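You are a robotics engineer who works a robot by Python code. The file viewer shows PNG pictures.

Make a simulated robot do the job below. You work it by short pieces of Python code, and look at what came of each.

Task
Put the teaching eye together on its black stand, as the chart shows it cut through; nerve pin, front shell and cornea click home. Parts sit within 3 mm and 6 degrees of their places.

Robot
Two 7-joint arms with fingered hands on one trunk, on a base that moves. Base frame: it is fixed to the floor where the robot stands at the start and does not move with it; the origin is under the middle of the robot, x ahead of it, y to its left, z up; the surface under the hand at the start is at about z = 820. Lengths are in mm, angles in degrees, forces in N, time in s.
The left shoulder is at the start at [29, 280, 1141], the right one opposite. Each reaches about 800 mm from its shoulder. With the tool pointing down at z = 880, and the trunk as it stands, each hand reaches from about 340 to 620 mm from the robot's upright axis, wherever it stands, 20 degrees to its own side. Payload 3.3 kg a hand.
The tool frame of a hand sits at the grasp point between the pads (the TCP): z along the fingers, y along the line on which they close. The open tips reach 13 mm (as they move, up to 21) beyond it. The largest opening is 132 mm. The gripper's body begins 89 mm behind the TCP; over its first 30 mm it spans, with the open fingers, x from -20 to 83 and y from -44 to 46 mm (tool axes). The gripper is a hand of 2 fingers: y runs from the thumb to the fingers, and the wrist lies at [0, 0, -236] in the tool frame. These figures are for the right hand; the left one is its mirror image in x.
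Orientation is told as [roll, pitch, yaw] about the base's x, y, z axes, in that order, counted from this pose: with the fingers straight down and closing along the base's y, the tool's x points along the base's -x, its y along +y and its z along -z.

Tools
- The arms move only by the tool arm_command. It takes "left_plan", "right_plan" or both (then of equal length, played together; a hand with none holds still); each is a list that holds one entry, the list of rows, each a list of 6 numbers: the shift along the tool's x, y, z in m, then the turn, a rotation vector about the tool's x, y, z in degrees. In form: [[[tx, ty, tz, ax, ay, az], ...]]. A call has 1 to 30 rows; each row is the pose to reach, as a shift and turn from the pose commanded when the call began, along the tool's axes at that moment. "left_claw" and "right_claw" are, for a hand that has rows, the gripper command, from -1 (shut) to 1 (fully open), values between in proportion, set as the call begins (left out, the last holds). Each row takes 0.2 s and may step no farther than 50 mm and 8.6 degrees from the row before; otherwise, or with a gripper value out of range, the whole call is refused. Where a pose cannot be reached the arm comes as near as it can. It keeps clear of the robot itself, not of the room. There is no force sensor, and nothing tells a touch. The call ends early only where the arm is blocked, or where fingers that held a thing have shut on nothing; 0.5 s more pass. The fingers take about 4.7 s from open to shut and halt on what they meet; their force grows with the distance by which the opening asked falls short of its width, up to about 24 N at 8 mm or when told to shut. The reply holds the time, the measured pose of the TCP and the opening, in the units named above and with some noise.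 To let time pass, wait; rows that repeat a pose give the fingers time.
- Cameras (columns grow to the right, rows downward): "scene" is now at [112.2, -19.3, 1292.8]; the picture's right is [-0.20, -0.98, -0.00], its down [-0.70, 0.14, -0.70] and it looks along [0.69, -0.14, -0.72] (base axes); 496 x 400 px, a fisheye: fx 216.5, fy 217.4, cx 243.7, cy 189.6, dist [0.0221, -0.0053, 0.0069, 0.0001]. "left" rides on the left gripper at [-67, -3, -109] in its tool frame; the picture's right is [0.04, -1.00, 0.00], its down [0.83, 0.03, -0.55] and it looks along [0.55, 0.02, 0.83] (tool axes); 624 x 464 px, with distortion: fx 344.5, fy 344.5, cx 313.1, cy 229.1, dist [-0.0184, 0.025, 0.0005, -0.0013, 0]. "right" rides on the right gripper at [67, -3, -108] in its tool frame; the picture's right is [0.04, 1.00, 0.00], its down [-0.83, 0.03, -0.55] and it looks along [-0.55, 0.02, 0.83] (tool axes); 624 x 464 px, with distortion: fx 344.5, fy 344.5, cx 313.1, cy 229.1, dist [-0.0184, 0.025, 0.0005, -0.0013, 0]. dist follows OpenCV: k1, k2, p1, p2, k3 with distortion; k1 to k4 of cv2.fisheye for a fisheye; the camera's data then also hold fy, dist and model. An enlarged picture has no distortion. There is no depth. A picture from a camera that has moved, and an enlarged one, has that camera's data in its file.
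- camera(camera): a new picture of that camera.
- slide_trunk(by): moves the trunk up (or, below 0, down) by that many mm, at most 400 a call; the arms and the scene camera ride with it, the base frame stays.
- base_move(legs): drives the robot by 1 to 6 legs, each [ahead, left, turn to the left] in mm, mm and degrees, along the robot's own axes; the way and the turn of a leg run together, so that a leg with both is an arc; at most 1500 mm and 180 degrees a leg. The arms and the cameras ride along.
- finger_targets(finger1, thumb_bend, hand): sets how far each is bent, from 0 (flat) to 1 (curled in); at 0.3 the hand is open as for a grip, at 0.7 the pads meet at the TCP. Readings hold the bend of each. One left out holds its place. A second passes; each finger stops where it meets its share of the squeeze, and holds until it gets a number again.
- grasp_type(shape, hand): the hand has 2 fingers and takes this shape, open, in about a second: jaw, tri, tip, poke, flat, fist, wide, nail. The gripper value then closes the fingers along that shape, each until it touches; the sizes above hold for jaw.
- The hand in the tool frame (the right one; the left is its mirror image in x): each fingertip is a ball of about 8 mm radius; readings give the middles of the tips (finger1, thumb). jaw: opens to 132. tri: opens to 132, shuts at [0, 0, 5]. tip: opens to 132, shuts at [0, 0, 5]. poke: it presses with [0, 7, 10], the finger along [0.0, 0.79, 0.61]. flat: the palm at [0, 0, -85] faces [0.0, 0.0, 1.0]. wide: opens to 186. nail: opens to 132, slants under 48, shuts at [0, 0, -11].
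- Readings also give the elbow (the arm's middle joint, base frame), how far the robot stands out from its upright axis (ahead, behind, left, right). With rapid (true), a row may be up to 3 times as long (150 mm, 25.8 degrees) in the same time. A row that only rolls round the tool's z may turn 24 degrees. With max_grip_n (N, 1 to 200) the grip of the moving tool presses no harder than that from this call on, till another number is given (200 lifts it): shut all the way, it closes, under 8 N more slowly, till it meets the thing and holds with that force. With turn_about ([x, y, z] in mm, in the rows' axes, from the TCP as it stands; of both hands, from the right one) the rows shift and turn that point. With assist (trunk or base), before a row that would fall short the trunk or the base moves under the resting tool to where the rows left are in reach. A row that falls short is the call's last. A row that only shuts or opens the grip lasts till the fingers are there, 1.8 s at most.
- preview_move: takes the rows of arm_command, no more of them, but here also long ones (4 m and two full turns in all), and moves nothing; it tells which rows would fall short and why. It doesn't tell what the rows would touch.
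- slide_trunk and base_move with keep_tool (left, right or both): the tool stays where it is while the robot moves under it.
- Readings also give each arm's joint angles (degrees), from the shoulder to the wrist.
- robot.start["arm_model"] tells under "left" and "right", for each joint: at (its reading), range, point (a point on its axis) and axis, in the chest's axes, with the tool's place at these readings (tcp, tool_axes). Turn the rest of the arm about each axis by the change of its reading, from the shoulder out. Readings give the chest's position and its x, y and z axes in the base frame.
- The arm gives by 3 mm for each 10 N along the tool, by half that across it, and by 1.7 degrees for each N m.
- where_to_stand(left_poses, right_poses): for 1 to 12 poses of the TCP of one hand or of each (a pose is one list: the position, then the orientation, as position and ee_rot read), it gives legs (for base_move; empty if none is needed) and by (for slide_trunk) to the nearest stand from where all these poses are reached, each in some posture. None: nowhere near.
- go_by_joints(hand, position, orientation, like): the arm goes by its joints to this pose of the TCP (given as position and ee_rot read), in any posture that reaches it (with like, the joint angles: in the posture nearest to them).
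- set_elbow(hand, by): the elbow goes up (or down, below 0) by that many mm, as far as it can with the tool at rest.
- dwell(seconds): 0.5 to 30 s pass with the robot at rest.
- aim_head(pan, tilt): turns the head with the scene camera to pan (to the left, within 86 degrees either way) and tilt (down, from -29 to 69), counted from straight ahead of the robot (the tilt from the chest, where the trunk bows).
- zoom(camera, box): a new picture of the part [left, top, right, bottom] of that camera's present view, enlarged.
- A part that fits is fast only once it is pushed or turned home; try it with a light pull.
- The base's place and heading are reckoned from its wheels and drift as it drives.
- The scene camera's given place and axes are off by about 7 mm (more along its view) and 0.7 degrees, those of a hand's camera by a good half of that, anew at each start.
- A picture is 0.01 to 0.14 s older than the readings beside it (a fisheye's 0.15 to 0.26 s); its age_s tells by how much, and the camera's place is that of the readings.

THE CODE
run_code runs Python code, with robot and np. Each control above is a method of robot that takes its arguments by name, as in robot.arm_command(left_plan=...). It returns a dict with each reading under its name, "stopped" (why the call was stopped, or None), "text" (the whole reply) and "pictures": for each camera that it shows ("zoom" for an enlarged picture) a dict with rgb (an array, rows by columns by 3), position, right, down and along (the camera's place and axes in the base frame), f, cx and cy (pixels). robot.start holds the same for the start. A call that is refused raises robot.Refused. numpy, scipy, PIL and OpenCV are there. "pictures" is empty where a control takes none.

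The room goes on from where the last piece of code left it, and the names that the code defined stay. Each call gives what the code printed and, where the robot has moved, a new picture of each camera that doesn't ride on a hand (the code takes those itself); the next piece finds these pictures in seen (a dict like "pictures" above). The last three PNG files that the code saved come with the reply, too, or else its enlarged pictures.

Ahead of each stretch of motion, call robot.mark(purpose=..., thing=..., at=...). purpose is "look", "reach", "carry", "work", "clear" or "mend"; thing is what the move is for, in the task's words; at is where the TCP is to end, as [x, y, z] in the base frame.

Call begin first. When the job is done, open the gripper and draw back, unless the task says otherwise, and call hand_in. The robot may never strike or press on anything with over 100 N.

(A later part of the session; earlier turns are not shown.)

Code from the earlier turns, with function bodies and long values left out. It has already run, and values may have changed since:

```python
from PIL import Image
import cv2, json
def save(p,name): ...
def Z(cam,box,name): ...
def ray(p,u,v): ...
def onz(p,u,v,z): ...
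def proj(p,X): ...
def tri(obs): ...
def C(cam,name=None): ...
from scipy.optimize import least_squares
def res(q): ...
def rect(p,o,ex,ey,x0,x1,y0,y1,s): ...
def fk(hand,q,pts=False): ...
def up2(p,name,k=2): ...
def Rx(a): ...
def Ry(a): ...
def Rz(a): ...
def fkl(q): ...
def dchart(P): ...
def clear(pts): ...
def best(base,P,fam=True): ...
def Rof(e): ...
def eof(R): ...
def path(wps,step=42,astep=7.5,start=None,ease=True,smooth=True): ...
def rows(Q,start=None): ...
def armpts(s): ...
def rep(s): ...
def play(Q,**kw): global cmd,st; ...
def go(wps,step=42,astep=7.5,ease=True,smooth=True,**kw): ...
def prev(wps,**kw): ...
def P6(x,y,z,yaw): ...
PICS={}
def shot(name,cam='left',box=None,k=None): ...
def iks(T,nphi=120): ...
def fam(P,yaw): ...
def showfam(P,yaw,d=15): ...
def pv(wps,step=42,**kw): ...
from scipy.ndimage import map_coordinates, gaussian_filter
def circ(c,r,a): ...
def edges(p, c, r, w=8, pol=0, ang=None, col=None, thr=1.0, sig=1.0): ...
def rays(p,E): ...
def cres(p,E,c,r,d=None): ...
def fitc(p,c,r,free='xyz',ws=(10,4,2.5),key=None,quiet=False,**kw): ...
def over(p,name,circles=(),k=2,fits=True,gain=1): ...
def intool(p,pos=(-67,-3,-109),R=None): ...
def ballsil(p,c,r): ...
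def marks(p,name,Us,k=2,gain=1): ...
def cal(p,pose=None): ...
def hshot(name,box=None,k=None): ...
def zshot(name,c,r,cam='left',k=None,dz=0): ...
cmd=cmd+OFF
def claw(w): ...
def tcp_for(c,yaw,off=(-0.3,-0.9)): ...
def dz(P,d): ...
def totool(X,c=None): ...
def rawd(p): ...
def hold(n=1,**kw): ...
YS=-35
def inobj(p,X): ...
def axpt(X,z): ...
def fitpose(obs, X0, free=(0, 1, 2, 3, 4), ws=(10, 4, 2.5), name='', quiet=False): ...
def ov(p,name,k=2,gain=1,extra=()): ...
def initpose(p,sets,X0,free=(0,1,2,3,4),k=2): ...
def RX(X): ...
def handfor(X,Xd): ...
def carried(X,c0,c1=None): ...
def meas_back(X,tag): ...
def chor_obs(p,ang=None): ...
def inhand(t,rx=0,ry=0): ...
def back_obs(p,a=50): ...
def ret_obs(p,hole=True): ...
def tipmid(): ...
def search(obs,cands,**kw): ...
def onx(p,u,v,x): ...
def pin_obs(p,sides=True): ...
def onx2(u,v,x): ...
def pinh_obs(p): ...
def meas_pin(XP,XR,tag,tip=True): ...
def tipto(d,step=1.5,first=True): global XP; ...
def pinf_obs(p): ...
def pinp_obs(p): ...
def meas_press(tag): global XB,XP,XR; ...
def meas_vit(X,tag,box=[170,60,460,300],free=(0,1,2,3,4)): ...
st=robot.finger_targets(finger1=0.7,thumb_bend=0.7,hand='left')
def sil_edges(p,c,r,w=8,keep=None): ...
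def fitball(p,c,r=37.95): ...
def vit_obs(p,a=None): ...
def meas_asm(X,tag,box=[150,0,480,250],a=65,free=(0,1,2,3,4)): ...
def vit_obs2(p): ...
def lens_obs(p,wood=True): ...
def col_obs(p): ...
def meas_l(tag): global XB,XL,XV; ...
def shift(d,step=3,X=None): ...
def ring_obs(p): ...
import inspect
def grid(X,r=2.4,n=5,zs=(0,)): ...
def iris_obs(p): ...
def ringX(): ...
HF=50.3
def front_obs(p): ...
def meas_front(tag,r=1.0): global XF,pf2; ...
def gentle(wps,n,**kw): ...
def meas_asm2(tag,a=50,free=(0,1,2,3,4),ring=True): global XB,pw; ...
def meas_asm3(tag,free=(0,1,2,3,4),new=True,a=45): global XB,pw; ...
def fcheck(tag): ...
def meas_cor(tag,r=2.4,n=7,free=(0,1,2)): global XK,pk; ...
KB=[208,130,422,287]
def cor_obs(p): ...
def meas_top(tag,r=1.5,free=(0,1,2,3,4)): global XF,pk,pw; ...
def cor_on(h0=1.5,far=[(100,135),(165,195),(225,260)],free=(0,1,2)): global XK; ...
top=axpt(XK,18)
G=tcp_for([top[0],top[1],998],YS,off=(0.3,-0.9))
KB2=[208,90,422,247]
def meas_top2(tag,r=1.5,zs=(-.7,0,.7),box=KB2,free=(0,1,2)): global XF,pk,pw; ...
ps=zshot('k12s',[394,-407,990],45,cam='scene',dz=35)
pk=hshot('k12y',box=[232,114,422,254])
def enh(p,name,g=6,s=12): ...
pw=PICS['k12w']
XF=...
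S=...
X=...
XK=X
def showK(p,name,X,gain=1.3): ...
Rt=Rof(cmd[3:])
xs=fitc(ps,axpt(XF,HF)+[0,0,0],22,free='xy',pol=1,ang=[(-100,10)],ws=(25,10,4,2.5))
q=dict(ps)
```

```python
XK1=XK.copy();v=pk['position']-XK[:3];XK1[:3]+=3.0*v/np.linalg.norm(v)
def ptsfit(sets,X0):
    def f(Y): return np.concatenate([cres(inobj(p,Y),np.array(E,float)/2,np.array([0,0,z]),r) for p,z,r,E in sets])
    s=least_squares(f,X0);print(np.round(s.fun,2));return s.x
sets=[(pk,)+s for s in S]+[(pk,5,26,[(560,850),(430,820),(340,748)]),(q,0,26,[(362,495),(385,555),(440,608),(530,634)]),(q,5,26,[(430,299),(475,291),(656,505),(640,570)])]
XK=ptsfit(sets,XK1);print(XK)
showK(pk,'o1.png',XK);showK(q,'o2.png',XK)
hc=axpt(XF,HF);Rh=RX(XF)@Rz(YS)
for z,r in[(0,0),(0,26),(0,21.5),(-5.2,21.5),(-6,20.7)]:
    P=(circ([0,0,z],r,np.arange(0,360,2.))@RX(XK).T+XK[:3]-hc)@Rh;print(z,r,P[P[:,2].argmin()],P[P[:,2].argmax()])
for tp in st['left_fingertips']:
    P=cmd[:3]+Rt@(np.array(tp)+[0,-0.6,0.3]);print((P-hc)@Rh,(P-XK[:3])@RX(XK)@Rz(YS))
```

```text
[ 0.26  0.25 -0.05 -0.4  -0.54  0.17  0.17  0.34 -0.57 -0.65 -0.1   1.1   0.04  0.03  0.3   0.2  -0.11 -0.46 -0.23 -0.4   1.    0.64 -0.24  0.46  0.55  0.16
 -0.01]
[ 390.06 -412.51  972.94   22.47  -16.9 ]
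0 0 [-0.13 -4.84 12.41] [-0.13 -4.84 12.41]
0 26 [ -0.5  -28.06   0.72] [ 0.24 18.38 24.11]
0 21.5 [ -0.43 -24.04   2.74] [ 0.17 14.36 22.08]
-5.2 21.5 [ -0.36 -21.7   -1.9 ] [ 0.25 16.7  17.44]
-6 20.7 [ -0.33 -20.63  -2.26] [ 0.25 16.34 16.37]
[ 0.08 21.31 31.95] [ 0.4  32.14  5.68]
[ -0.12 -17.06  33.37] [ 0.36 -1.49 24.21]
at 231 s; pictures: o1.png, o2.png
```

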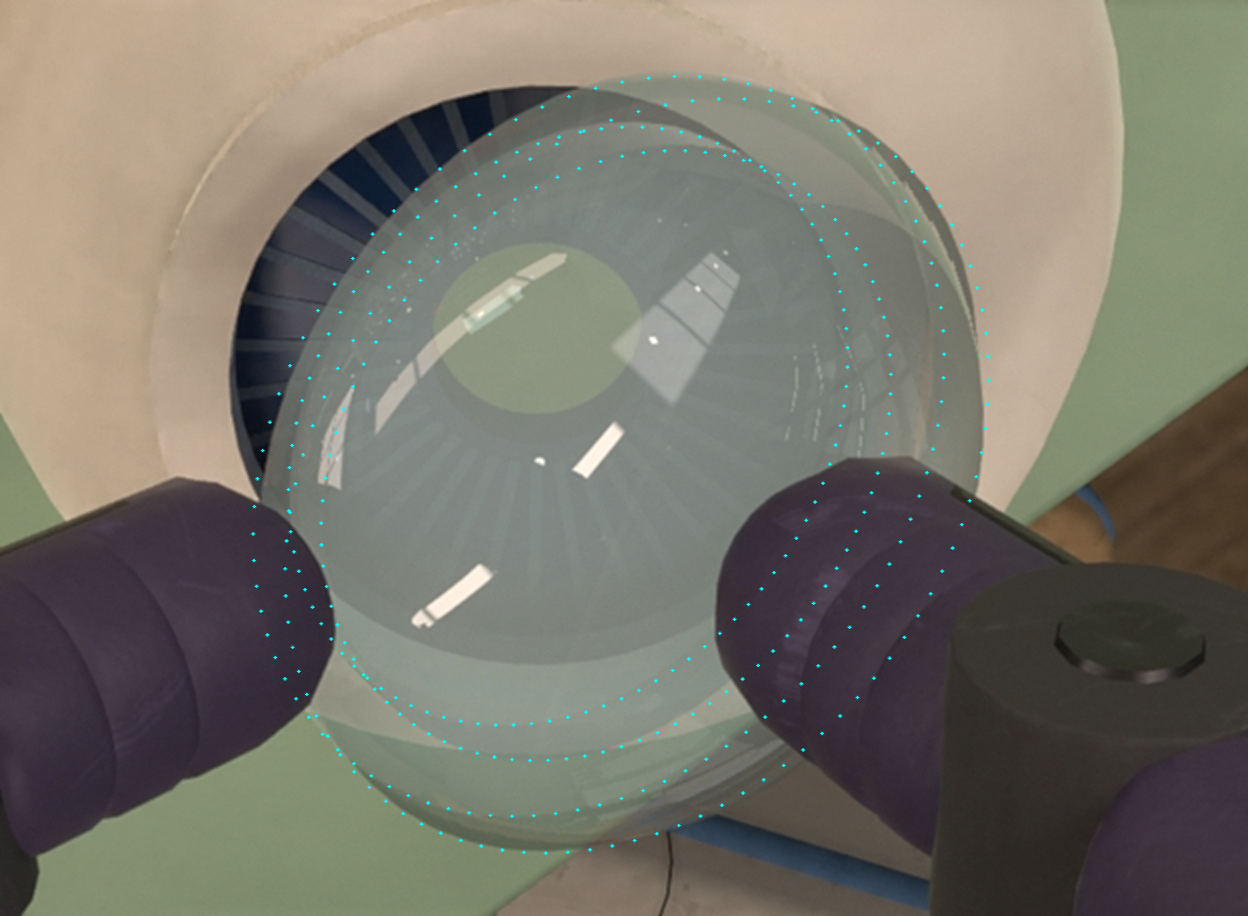

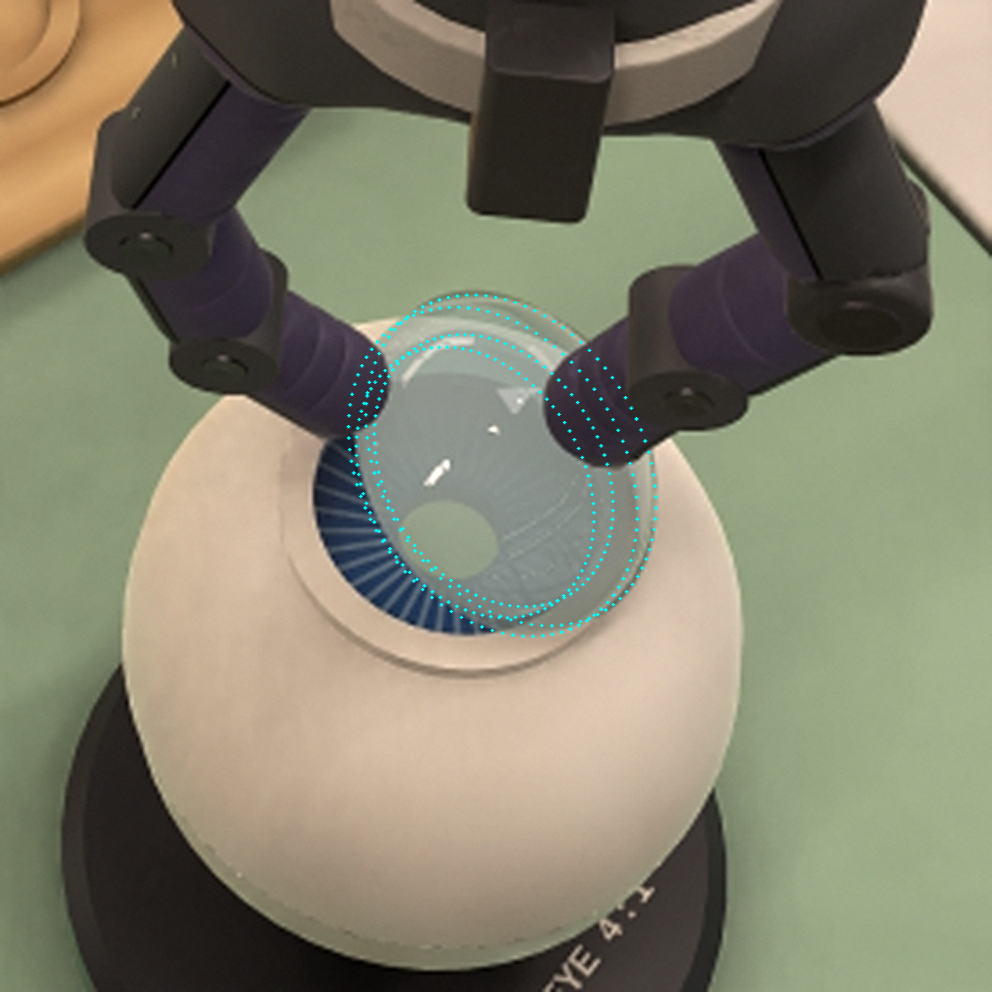

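```python
G=cmd+np.r_[Rof(cmd[3:])@[0,2.0,0],0,0,0]
robot.mark(purpose='mend',thing='cornea',at=[float(x) for x in G[:3]])
go([G],step=0.8,left_claw=claw(28),max_grip_n=8)
XF[3:]=[0.47,-0.4];XF[2]=911.0
meas_top2('k13',free=(0,1,2,3,4))
ps=zshot('k13s',[394,-407,990],45,cam='scene',dz=35);Image.fromarray(cv2.resize(np.clip(ps['rgb']*1.3,0,255).astype(np.uint8),None,fx=2,fy=2,interpolation=cv2.INTER_CUBIC)).save('o2.png')
```

```text
t 232.5 stop None pos [396.9, -405.8, 998.0] [-0.2, -0.1, -34.8] d [ 1.57 -0.68  0.   -0.2  -0.1   0.2 ] 
  gap 28.6 [0.62, 0.62] [[0.6, 21.3, 4.7], [0.2, -20.2, 3.2]] q [97.7, 11.3, -109.2, 103.4, -70.9, 2.7, -65.9] elb [540.7, -276.0, 1368.6] chest [110.9, -183.1, 1339.0] clr 186
   ["left joints allow a turn about the tool's z of: [110.0, -240.0]"]
front [ 394.3  -406.45  910.7     0.47   -0.66] ['54: 0.00/0.02', '34: 0.00/0.03']
dome top in tool [ 0.41 -2.59 19.01]
at 233 s; pictures: scene, o1.png, o2.png
```

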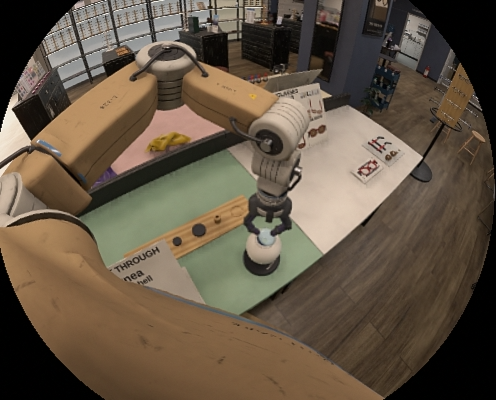

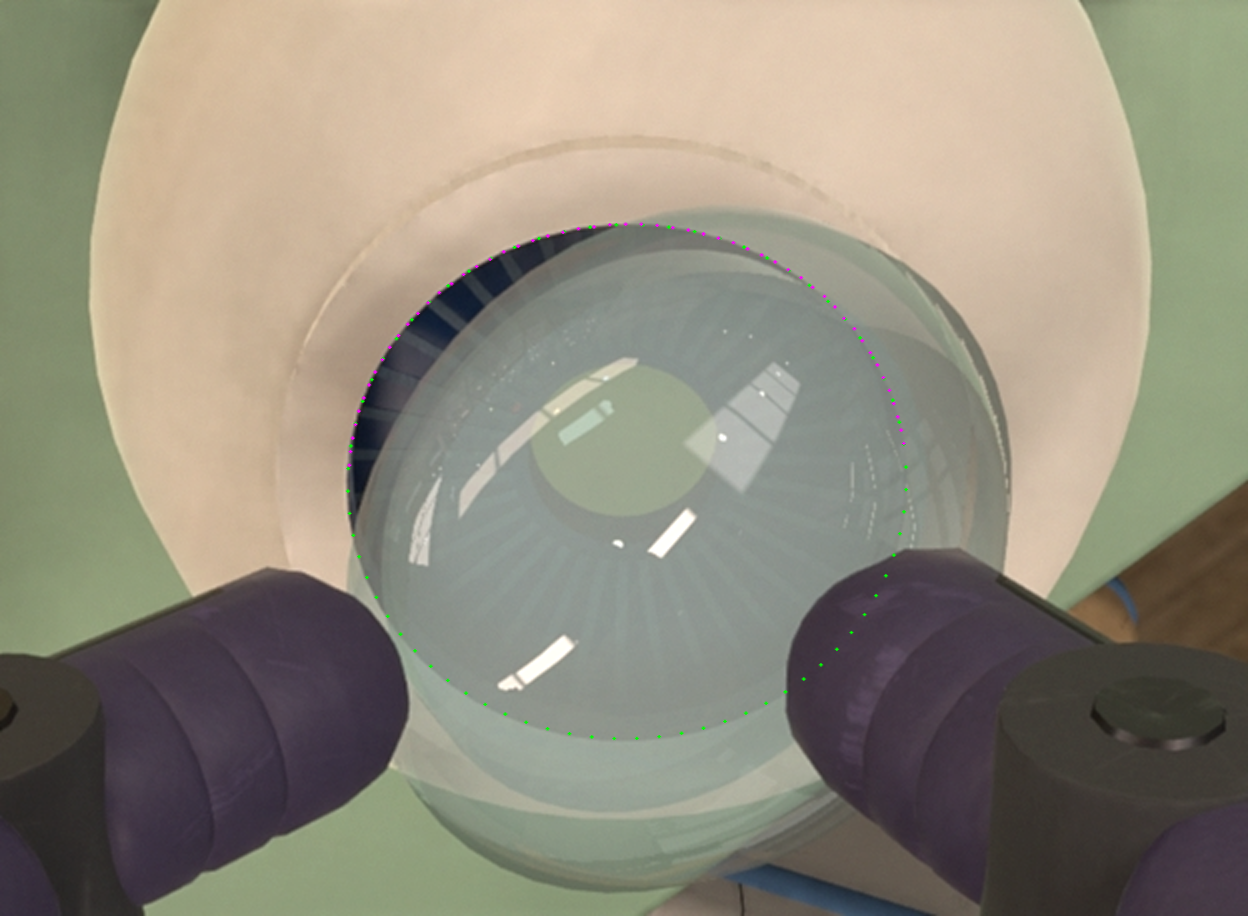

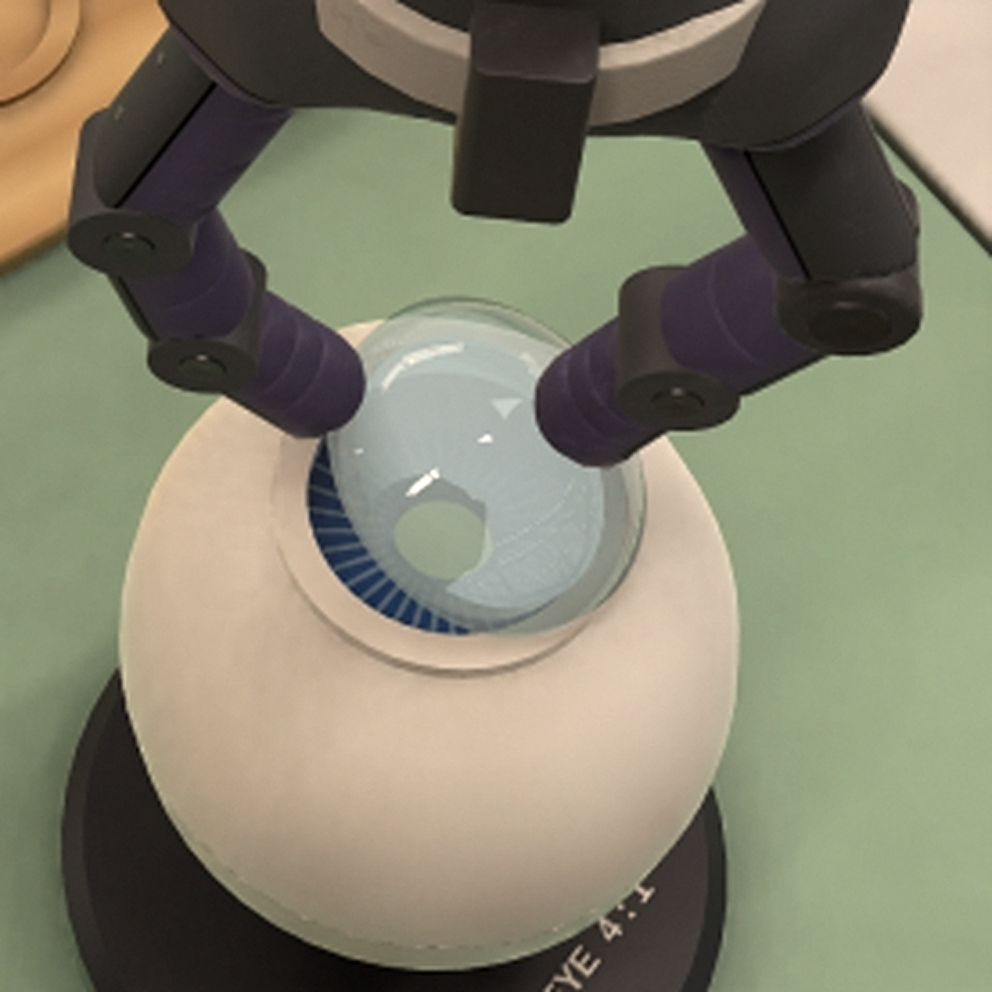

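```python
G=cmd+np.r_[Rof(cmd[3:])@[0,1.0,3.0],0,0,0]
robot.mark(purpose='mend',thing='cornea',at=[float(x) for x in G[:3]])
go([G],step=1.3,left_claw=claw(33))
meas_top2('k14',free=(0,1,2,3,4),box=[208,110,422,267])
ps=zshot('k14s',[394,-407,990],45,cam='scene',dz=35);Image.fromarray(cv2.resize(np.clip(ps['rgb']*1.3,0,255).astype(np.uint8),None,fx=2,fy=2,interpolation=cv2.INTER_CUBIC)).save('o2.png')
```

```text
t 233.7 stop None pos [396.2, -405.8, 995.7] [-0.2, -0.1, -34.8] d [ 0.29 -1.5   0.7  -0.2  -0.1   0.2 ] 
  gap 33.5 [0.61, 0.6] [[0.3, 24.2, 4.3], [-0.4, -24.6, 5.0]] q [97.3, 11.4, -109.4, 103.6, -70.7, 2.3, -65.9] elb [539.9, -271.7, 1365.6] chest [110.9, -183.3, 1339.0] clr 184
   ["left joints allow a turn about the tool's z of: [110.0, -240.0]"]
front [ 394.56 -406.69  909.06    0.33   -0.98] ['44: -0.00/0.04', '34: -0.00/0.03']
dome top in tool [ 0.46 -3.73 17.65]
at 234 s; pictures: scene, o1.png, o2.png
```

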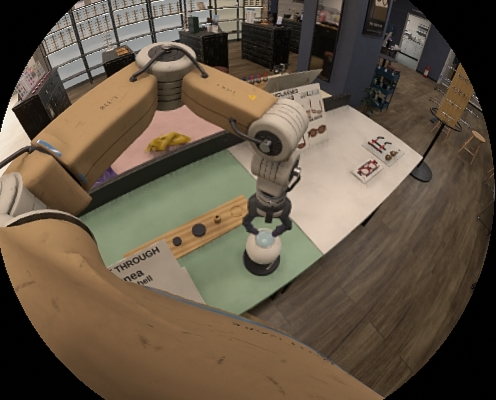

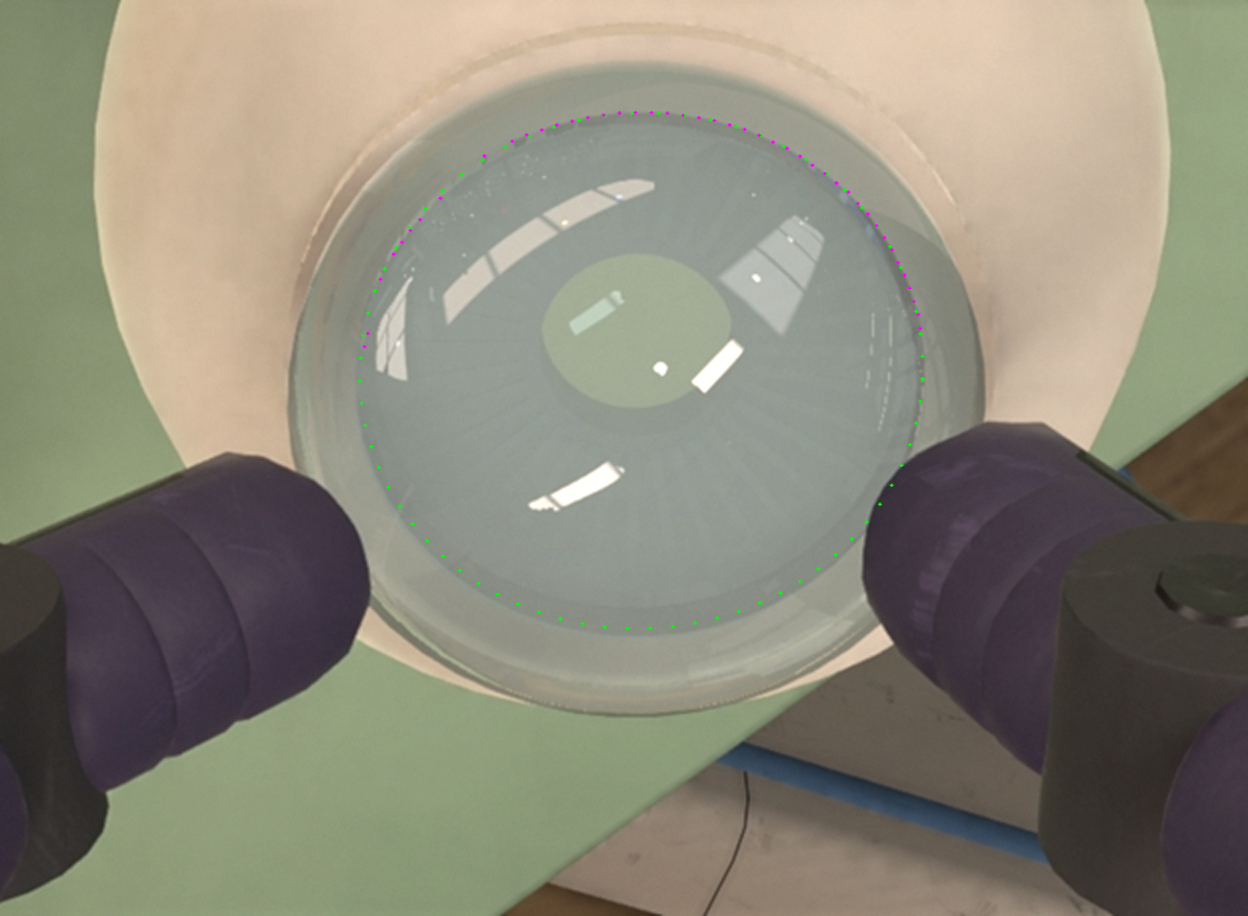

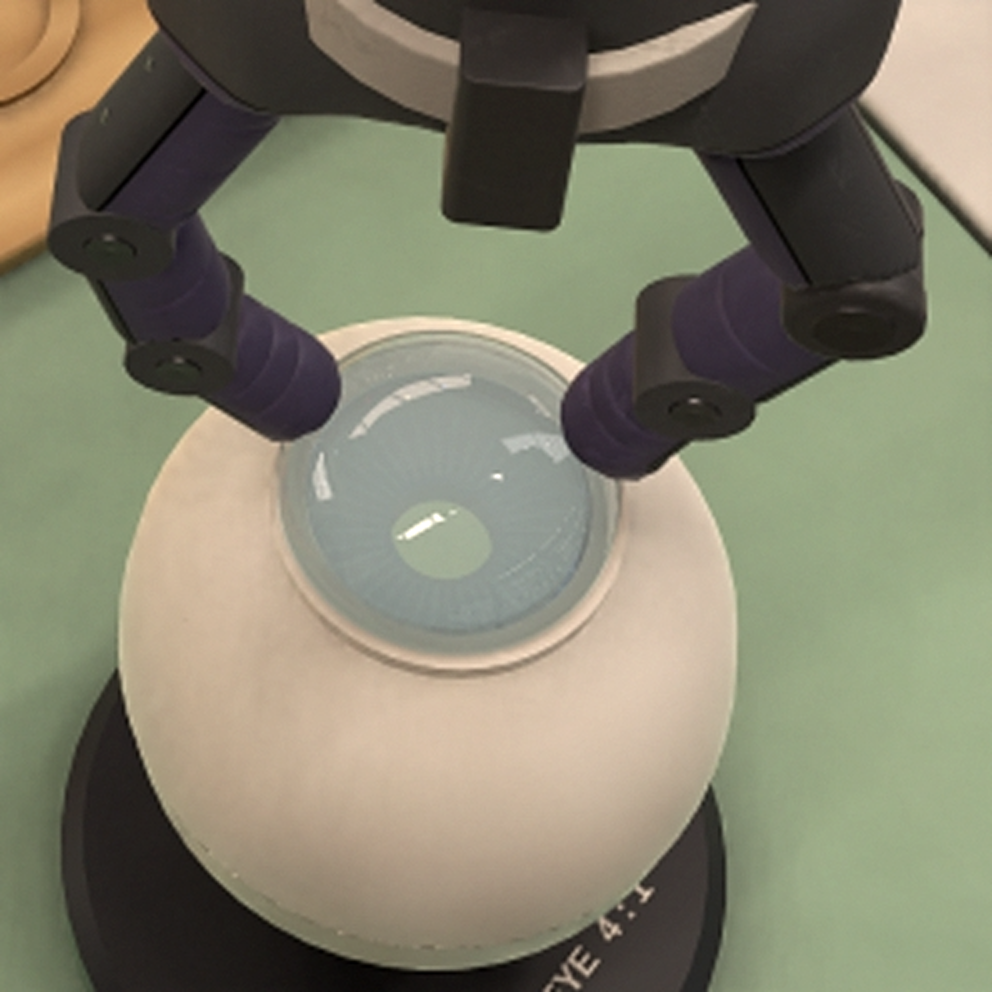

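```python
XF=np.array([394.3,-406.6,910.7,0.47,-0.5])
pk=hshot('k14y',box=[240,112,396,240])
XF=search([(pk,HF,22,dict(pol=1,ang=[(-90,90),(135,225)],thr=0.3)),(pw,0,50,dict(col=[-1,0,0],ang=[(-50,50)],thr=0.3))],grid(XF,r=1,n=5,zs=(-.7,0,.7)),name='front',ws=(6,3,2.5))
enh(pk,'o2.png')
cor_on(2.5,far=[(85,105),(150,210),(255,275)],free=(0,1,2,3,4))
```

```text
front [ 394.61 -406.77  911.05    0.47   -0.44] ['76: 0.00/0.02', '34: -0.00/0.03']
cor [ 393.6  -406.32  960.17    2.31    1.99] ['40: 0.00/0.04', '20: 0.00/0.03']
cornea h -1.177101048446204 e [ 0.64 -0.85 -0.  ]
at 234 s; pictures: o2.png, o1.png
```

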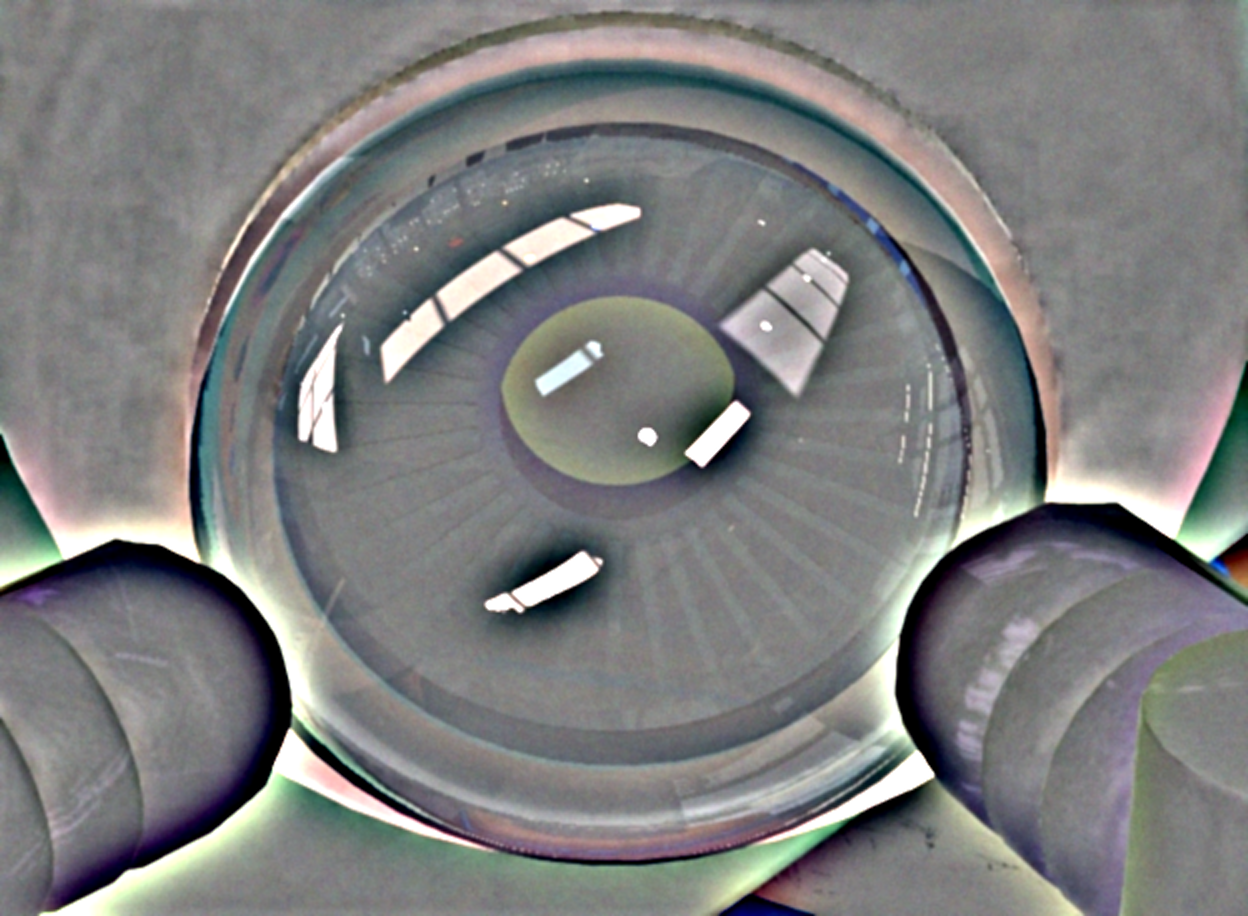

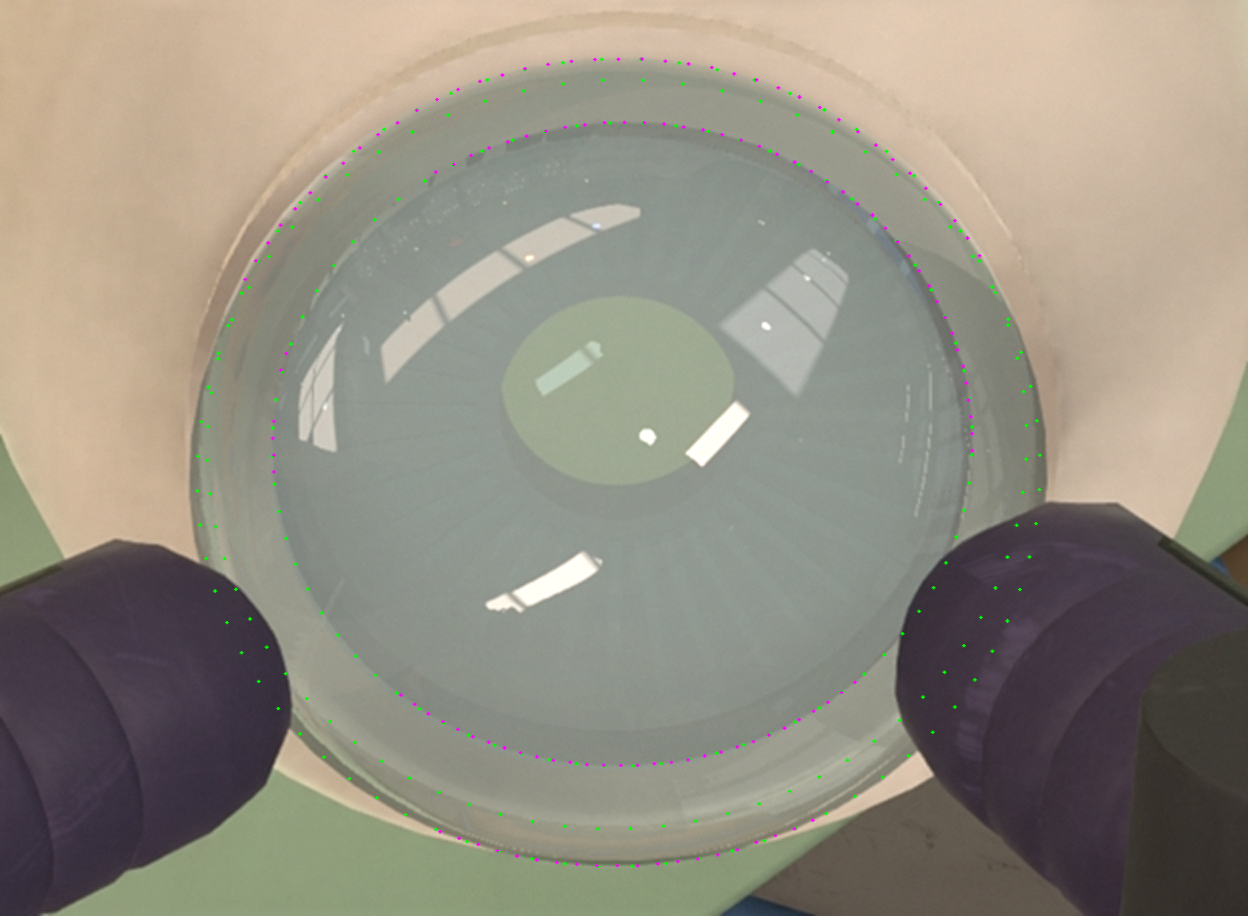

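```python
cor_on(1.2,far=[(80,100),(150,210),(260,280)])
S=[(0,26,[(620,59),(400,120),(830,112),(270,240),(965,235)]),(5,26,[(190,490),(1047,470),(620,865),(350,785),(880,783)])]
X=initpose(pk,S,XK);print(X,X[2]-XF[2]-HF)
XK=fitpose([(pk,0,26,dict(col=[1,0,0],ang=[(-45,45)],thr=0.5)),(pk,5,26,dict(col=[0.5,1,0],ang=[(80,100),(140,220),(260,280)],thr=0.5))],X,name='cor',ws=(4,2.5));print(XK[2]-XF[2]-HF,axpt(XF,HF+1)-XK[:3]);ov(pk,'o1.png',gain=1.3)
```

```text
cor [ 394.43 -406.87  962.52    0.47   -0.44] ['36: -0.11/0.11', '29: 0.01/0.03']
cornea h 1.1723489766886388 e [-0.21 -0.32 -0.  ]
[ 394.19 -406.79  962.33    0.89   -0.51] 0.9860237281584006
cor [ 394.42 -406.86  962.44    0.49   -0.32] ['25: -0.01/0.03', '37: 0.01/0.04']
1.090254299371125 [-0.2  -0.34 -0.09]
at 234 s; pictures: o1.png
```

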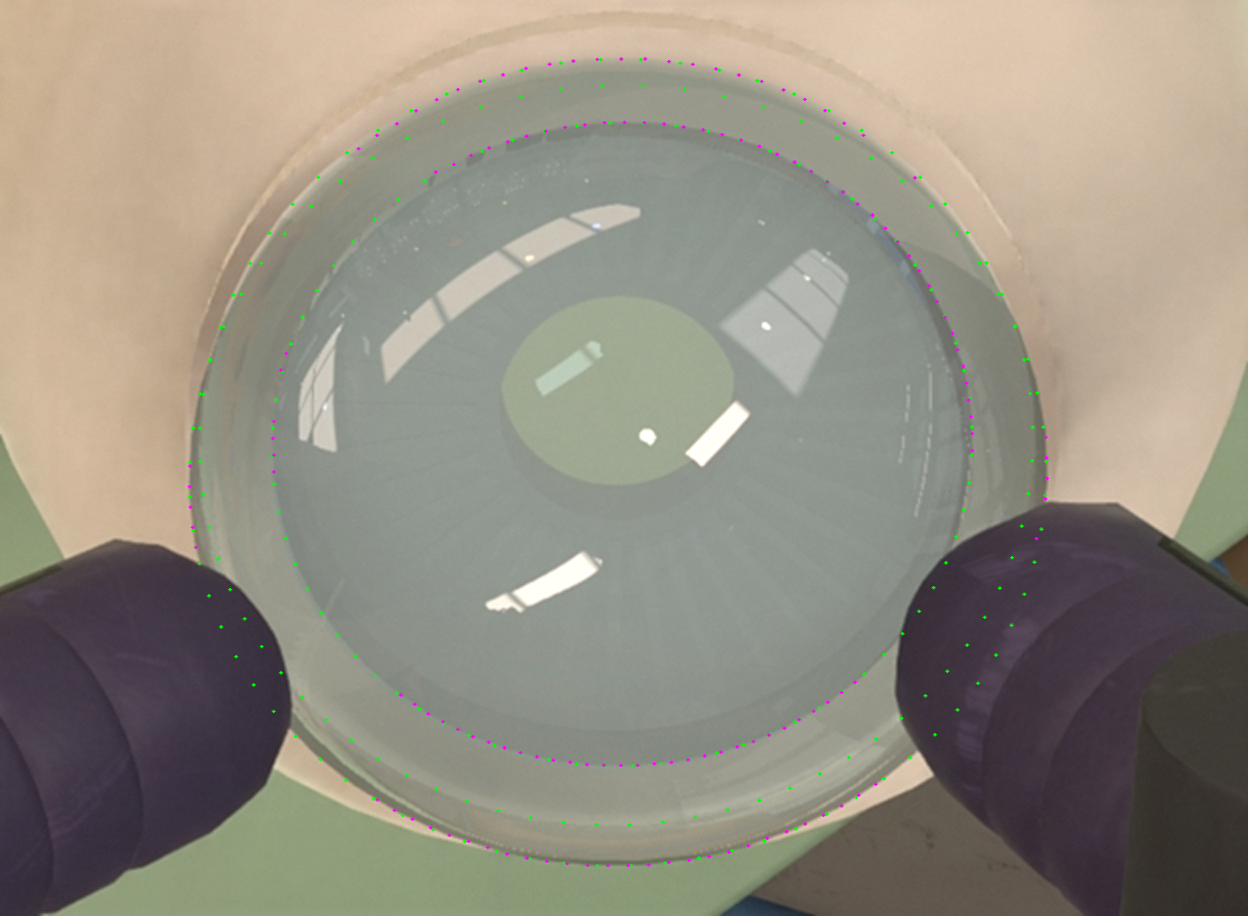

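```python
top=axpt(XK,18)
G=tcp_for([top[0],top[1],995.5],YS,off=(0.3,-0.9))
robot.mark(purpose='reach',thing='cornea',at=[float(x) for x in G[:3]])
go([G],step=2,left_claw=claw(13),max_grip_n=200)
KB3=[232,112,398,244]
def meas_top2(tag,r=1.5,zs=(-1.4,-.7,0,.7,1.4),free=(0,1,2,3,4),far=(165,195)):
    global XF,pw,pk
    pw=hshot(tag+'w',box=[130,0,500,272]);pk=hshot(tag+'z',box=KB3)
    obs=[(pk,HF,22,dict(pol=1,ang=[(-85,85)]+([far] if far else []),thr=0.3)),(pw,0,50,dict(col=[-1,0,0],ang=[(-50,50)],thr=0.3))]
    XF=search(obs,grid(XF,r=r,n=7,zs=zs),free=free,name='front',ws=(6,3,2.5));ov(pk,'o1.png',gain=1.3)
    print('dome top in tool',totool(axpt(XF,HF+18)))
meas_top2('k15');cor_on(1.2,far=[(75,90),(170,190),(270,285)])
```

```text
t 235.1 stop None pos [395.4, -406.3, 995.8] [-0.2, -0.1, -34.8] d [ 0.32  0.15  0.3  -0.2  -0.1   0.2 ] 
  gap 11.1 [0.67, 0.66] [[-0.6, 13.0, 4.9], [-0.7, -14.0, 5.3]] q [97.3, 11.1, -109.4, 103.0, -70.7, 2.4, -66.1] elb [533.9, -274.6, 1370.1] chest [110.9, -183.3, 1339.0] clr 186
   ["left joints allow a turn about the tool's z of: [110.0, -240.0]"]
front [ 394.47 -407.24  911.94    0.45   -0.44] ['55: -0.00/0.02', '34: 0.01/0.03']
dome top in tool [ 0.17 -1.74 15.26]
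cor [ 393.96 -407.19  962.94    0.45   -0.44] ['38: -0.01/0.12', '17: 0.02/0.02']
cornea h 0.6970706380842131 e [ 0.12 -0.44 -0.  ]
at 235 s; pictures: scene, o1.png
```

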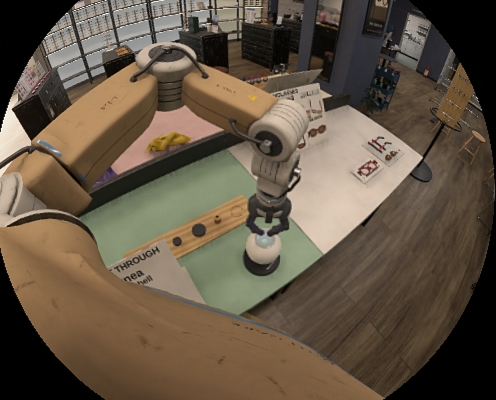

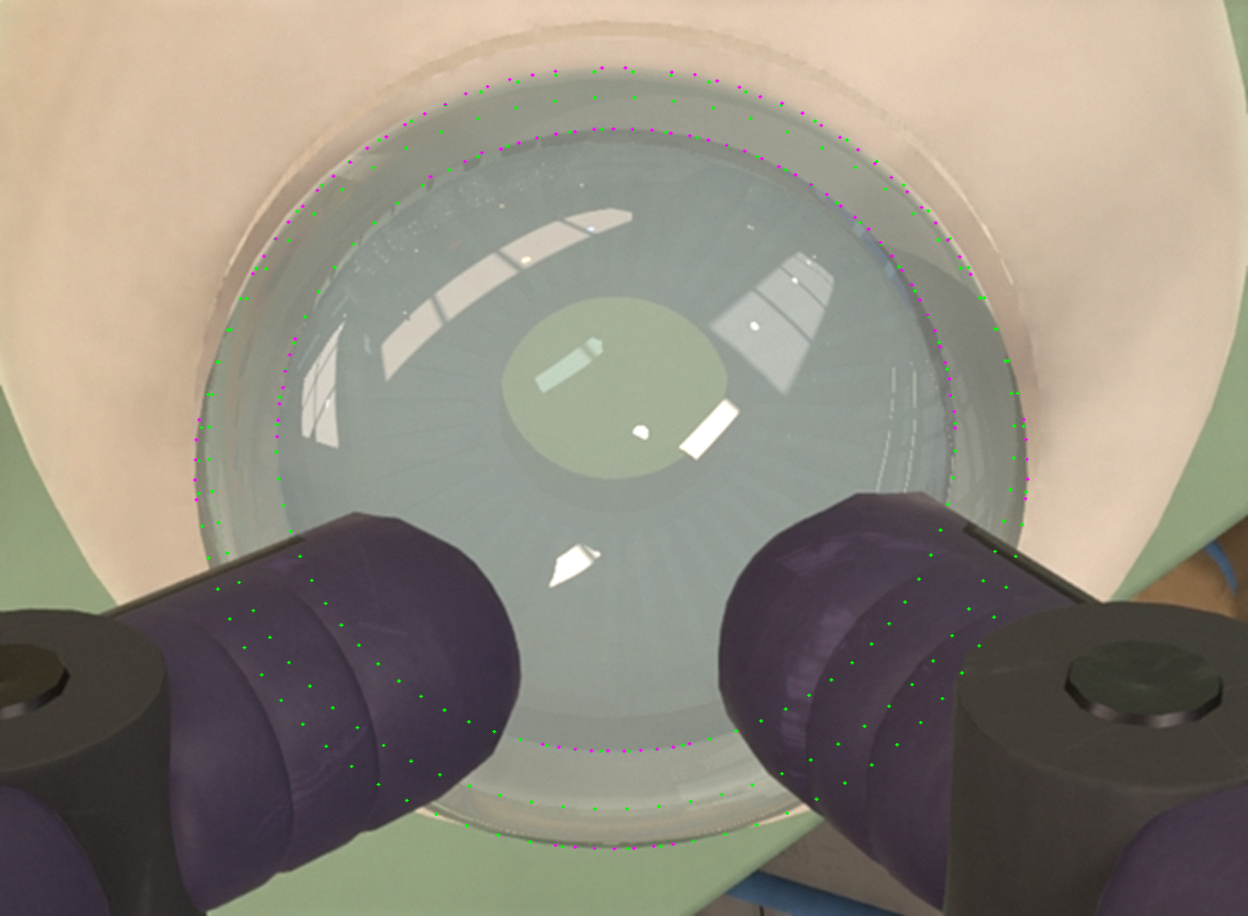

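```python
Z0=XF[2]
G=cmd+np.r_[Rof(cmd[3:])@[0,-0.4,13.0],0,0,0]
robot.mark(purpose='work',thing='cornea',at=[float(x) for x in G[:3]])
go([G],step=2.5)
XF[2]-=3
meas_top2('k16',zs=np.arange(-2,2.1,.67));print('give',Z0-XF[2]);cor_on(0.3,far=[(70,85),(172,190),(275,290)])
ps=zshot('k16s',[394,-407,975],42,cam='scene',dz=25);Image.fromarray(cv2.resize(np.clip(ps['rgb']*1.3,0,255).astype(np.uint8),None,fx=2,fy=2,interpolation=cv2.INTER_CUBIC)).save('o2.png')
```

```text
t 237.0 stop None pos [395.8, -407.3, 990.1] [-0.1, -0.1, -34.9] d [ 0.95 -0.52  7.6  -0.1  -0.1   0.1 ] 
  gap 17.4 [0.66, 0.66] [[0.1, 15.2, 4.1], [0.2, -13.9, 3.9]] q [96.5, 10.7, -109.8, 101.8, -70.4, 2.1, -67.0] elb [536.8, -277.1, 1362.4] chest [109.5, -182.2, 1340.2] clr 187
   ["left joints allow a turn about the tool's z of: [110.0, -240.0]"]
front [ 394.04 -407.18  903.58    0.4    -0.33] ['67: -0.00/0.02', '34: 0.00/0.03']
dome top in tool [ 0.48 -1.41 10.62]
give 8.359615724100081
cor [ 393.79 -407.55  954.04    0.4    -0.33] ['25: -0.00/0.02', '16: -0.01/0.02']
cornea h 0.16155295711958217 e [-0.04  0.02 -0.  ]
at 237 s; pictures: scene, o1.png, o2.png
```

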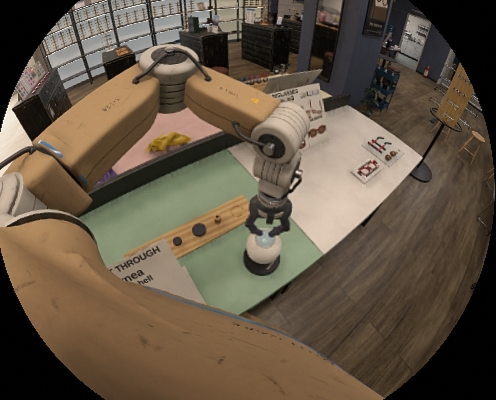

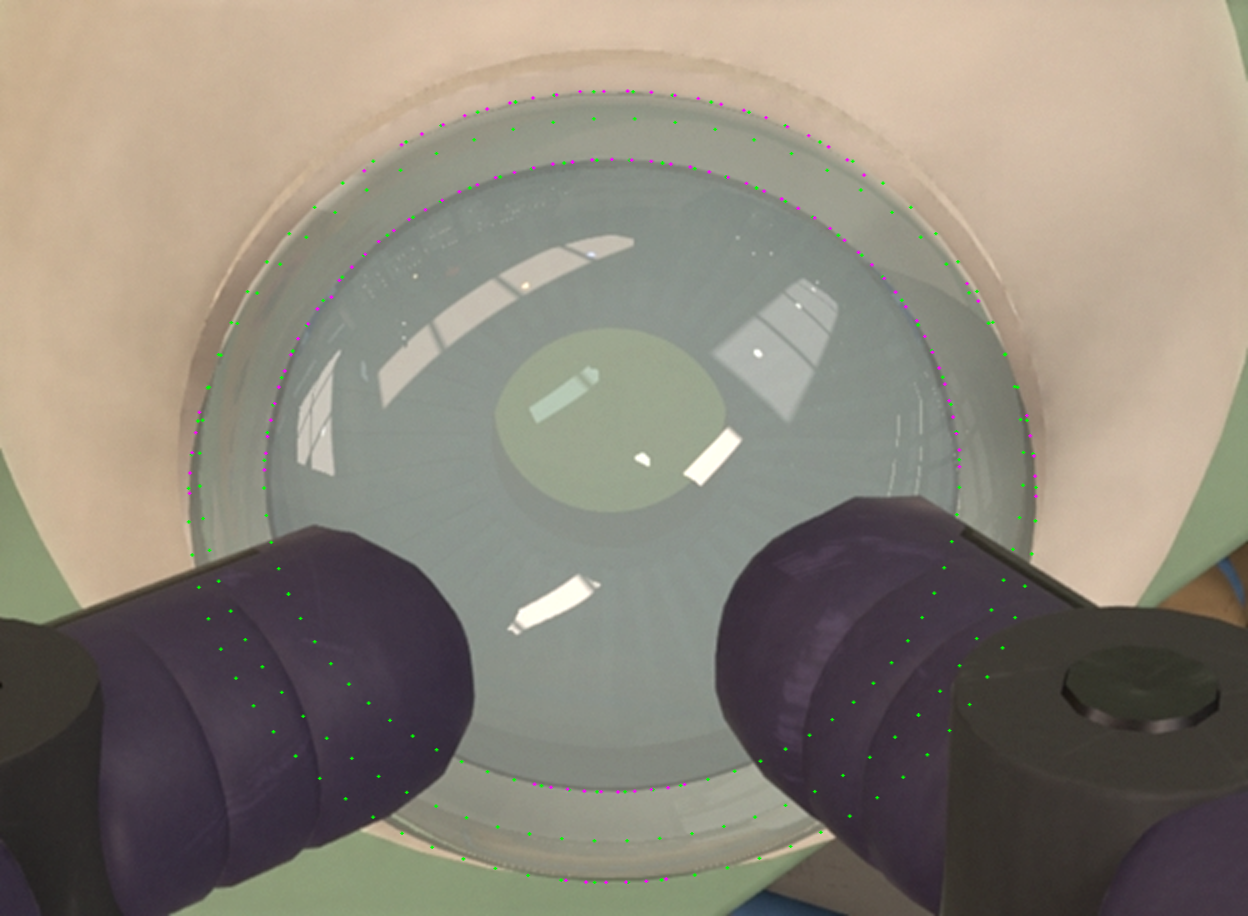

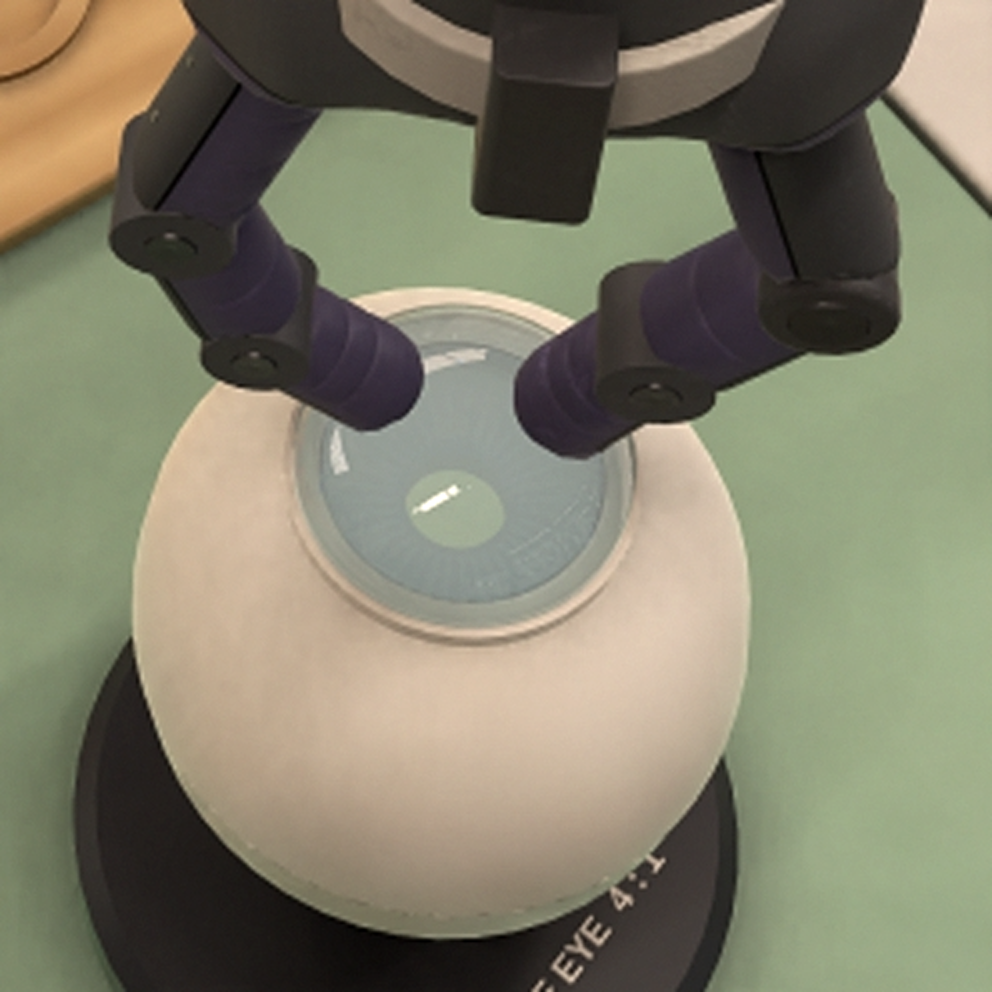

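```python
XF[2]=911.3
top=axpt(XF,HF+7)
G=tcp_for([top[0]+0.2,top[1],974.3],YS,off=(0.3,-1.0))
robot.mark(purpose='reach',thing='cornea',at=[float(x) for x in G[:3]])
go([dz(cmd,10.5)],step=6)
play(np.array([cmd,dz(cmd,-1),dz(cmd,-3)]),left_claw=claw(58),max_grip_n=8)
if st['left_finger_gap']<52: hold(1,left_claw=claw(58))
go([G],step=7)
KB3=[215,130,415,277]
meas_top2('k17',far=(125,235));cor_on(0.2)
```

```text
t 238.1 stop None pos [397.1, -407.1, 994.1] [-0.2, 0.0, -34.8] d [ 2.25 -0.32  1.1  -0.2   0.    0.2 ] 
  gap 10.8 [0.67, 0.67] [[0.1, 12.9, 5.2], [-0.1, -13.8, 5.7]] q [97.0, 11.1, -109.4, 102.6, -70.7, 2.3, -66.5] elb [532.8, -277.2, 1363.1] chest [110.8, -183.2, 1339.2] clr 187
   ["left joints allow a turn about the tool's z of: [110.0, -240.0]"]
t 239.4 stop None pos [396.4, -407.1, 991.6] [0.0, 0.0, -34.9] d [ 1.55 -0.32  1.6   0.    0.    0.1 ] 
  gap 57.5 [0.53, 0.53] [[-0.3, 37.5, 5.0], [-1.0, -37.8, 4.8]] q [96.6, 10.9, -109.7, 102.3, -70.5, 2.0, -66.6] elb [538.8, -276.5, 1364.4] chest [110.9, -183.4, 1339.3] clr 186
   ["left joints allow a turn about the tool's z of: [110.0, -240.0]"]
t 240.5 stop None pos [396.8, -407.5, 975.5] [0.0, 0.0, -34.9] d [ 2.08 -0.57  1.2   0.    0.    0.1 ] 
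  gap 57.5 [0.53, 0.53] [[-0.3, 37.5, 5.0], [-1.0, -37.8, 4.8]] q [94.5, 10.5, -110.9, 100.7, -69.3, 0.3, -67.7] elb [536.7, -276.5, 1352.2] chest [110.8, -183.4, 1339.3] clr 184
   ["left joints allow a turn about the tool's z of: [110.0, -240.0]"]
front [ 393.54 -407.49  911.35    0.3    -0.38] ['94: -0.00/0.01', '34: 0.01/0.03']
dome top in tool [ 0.81 -1.69 -5.35]
cor [ 393.2  -407.75  961.63    0.3    -0.38] ['28: -0.00/0.02', '34: 0.00/0.03']
cornea h -0.02554076442133635 e [ 0. -0. -0.]
at 241 s; pictures: scene, o1.png
```

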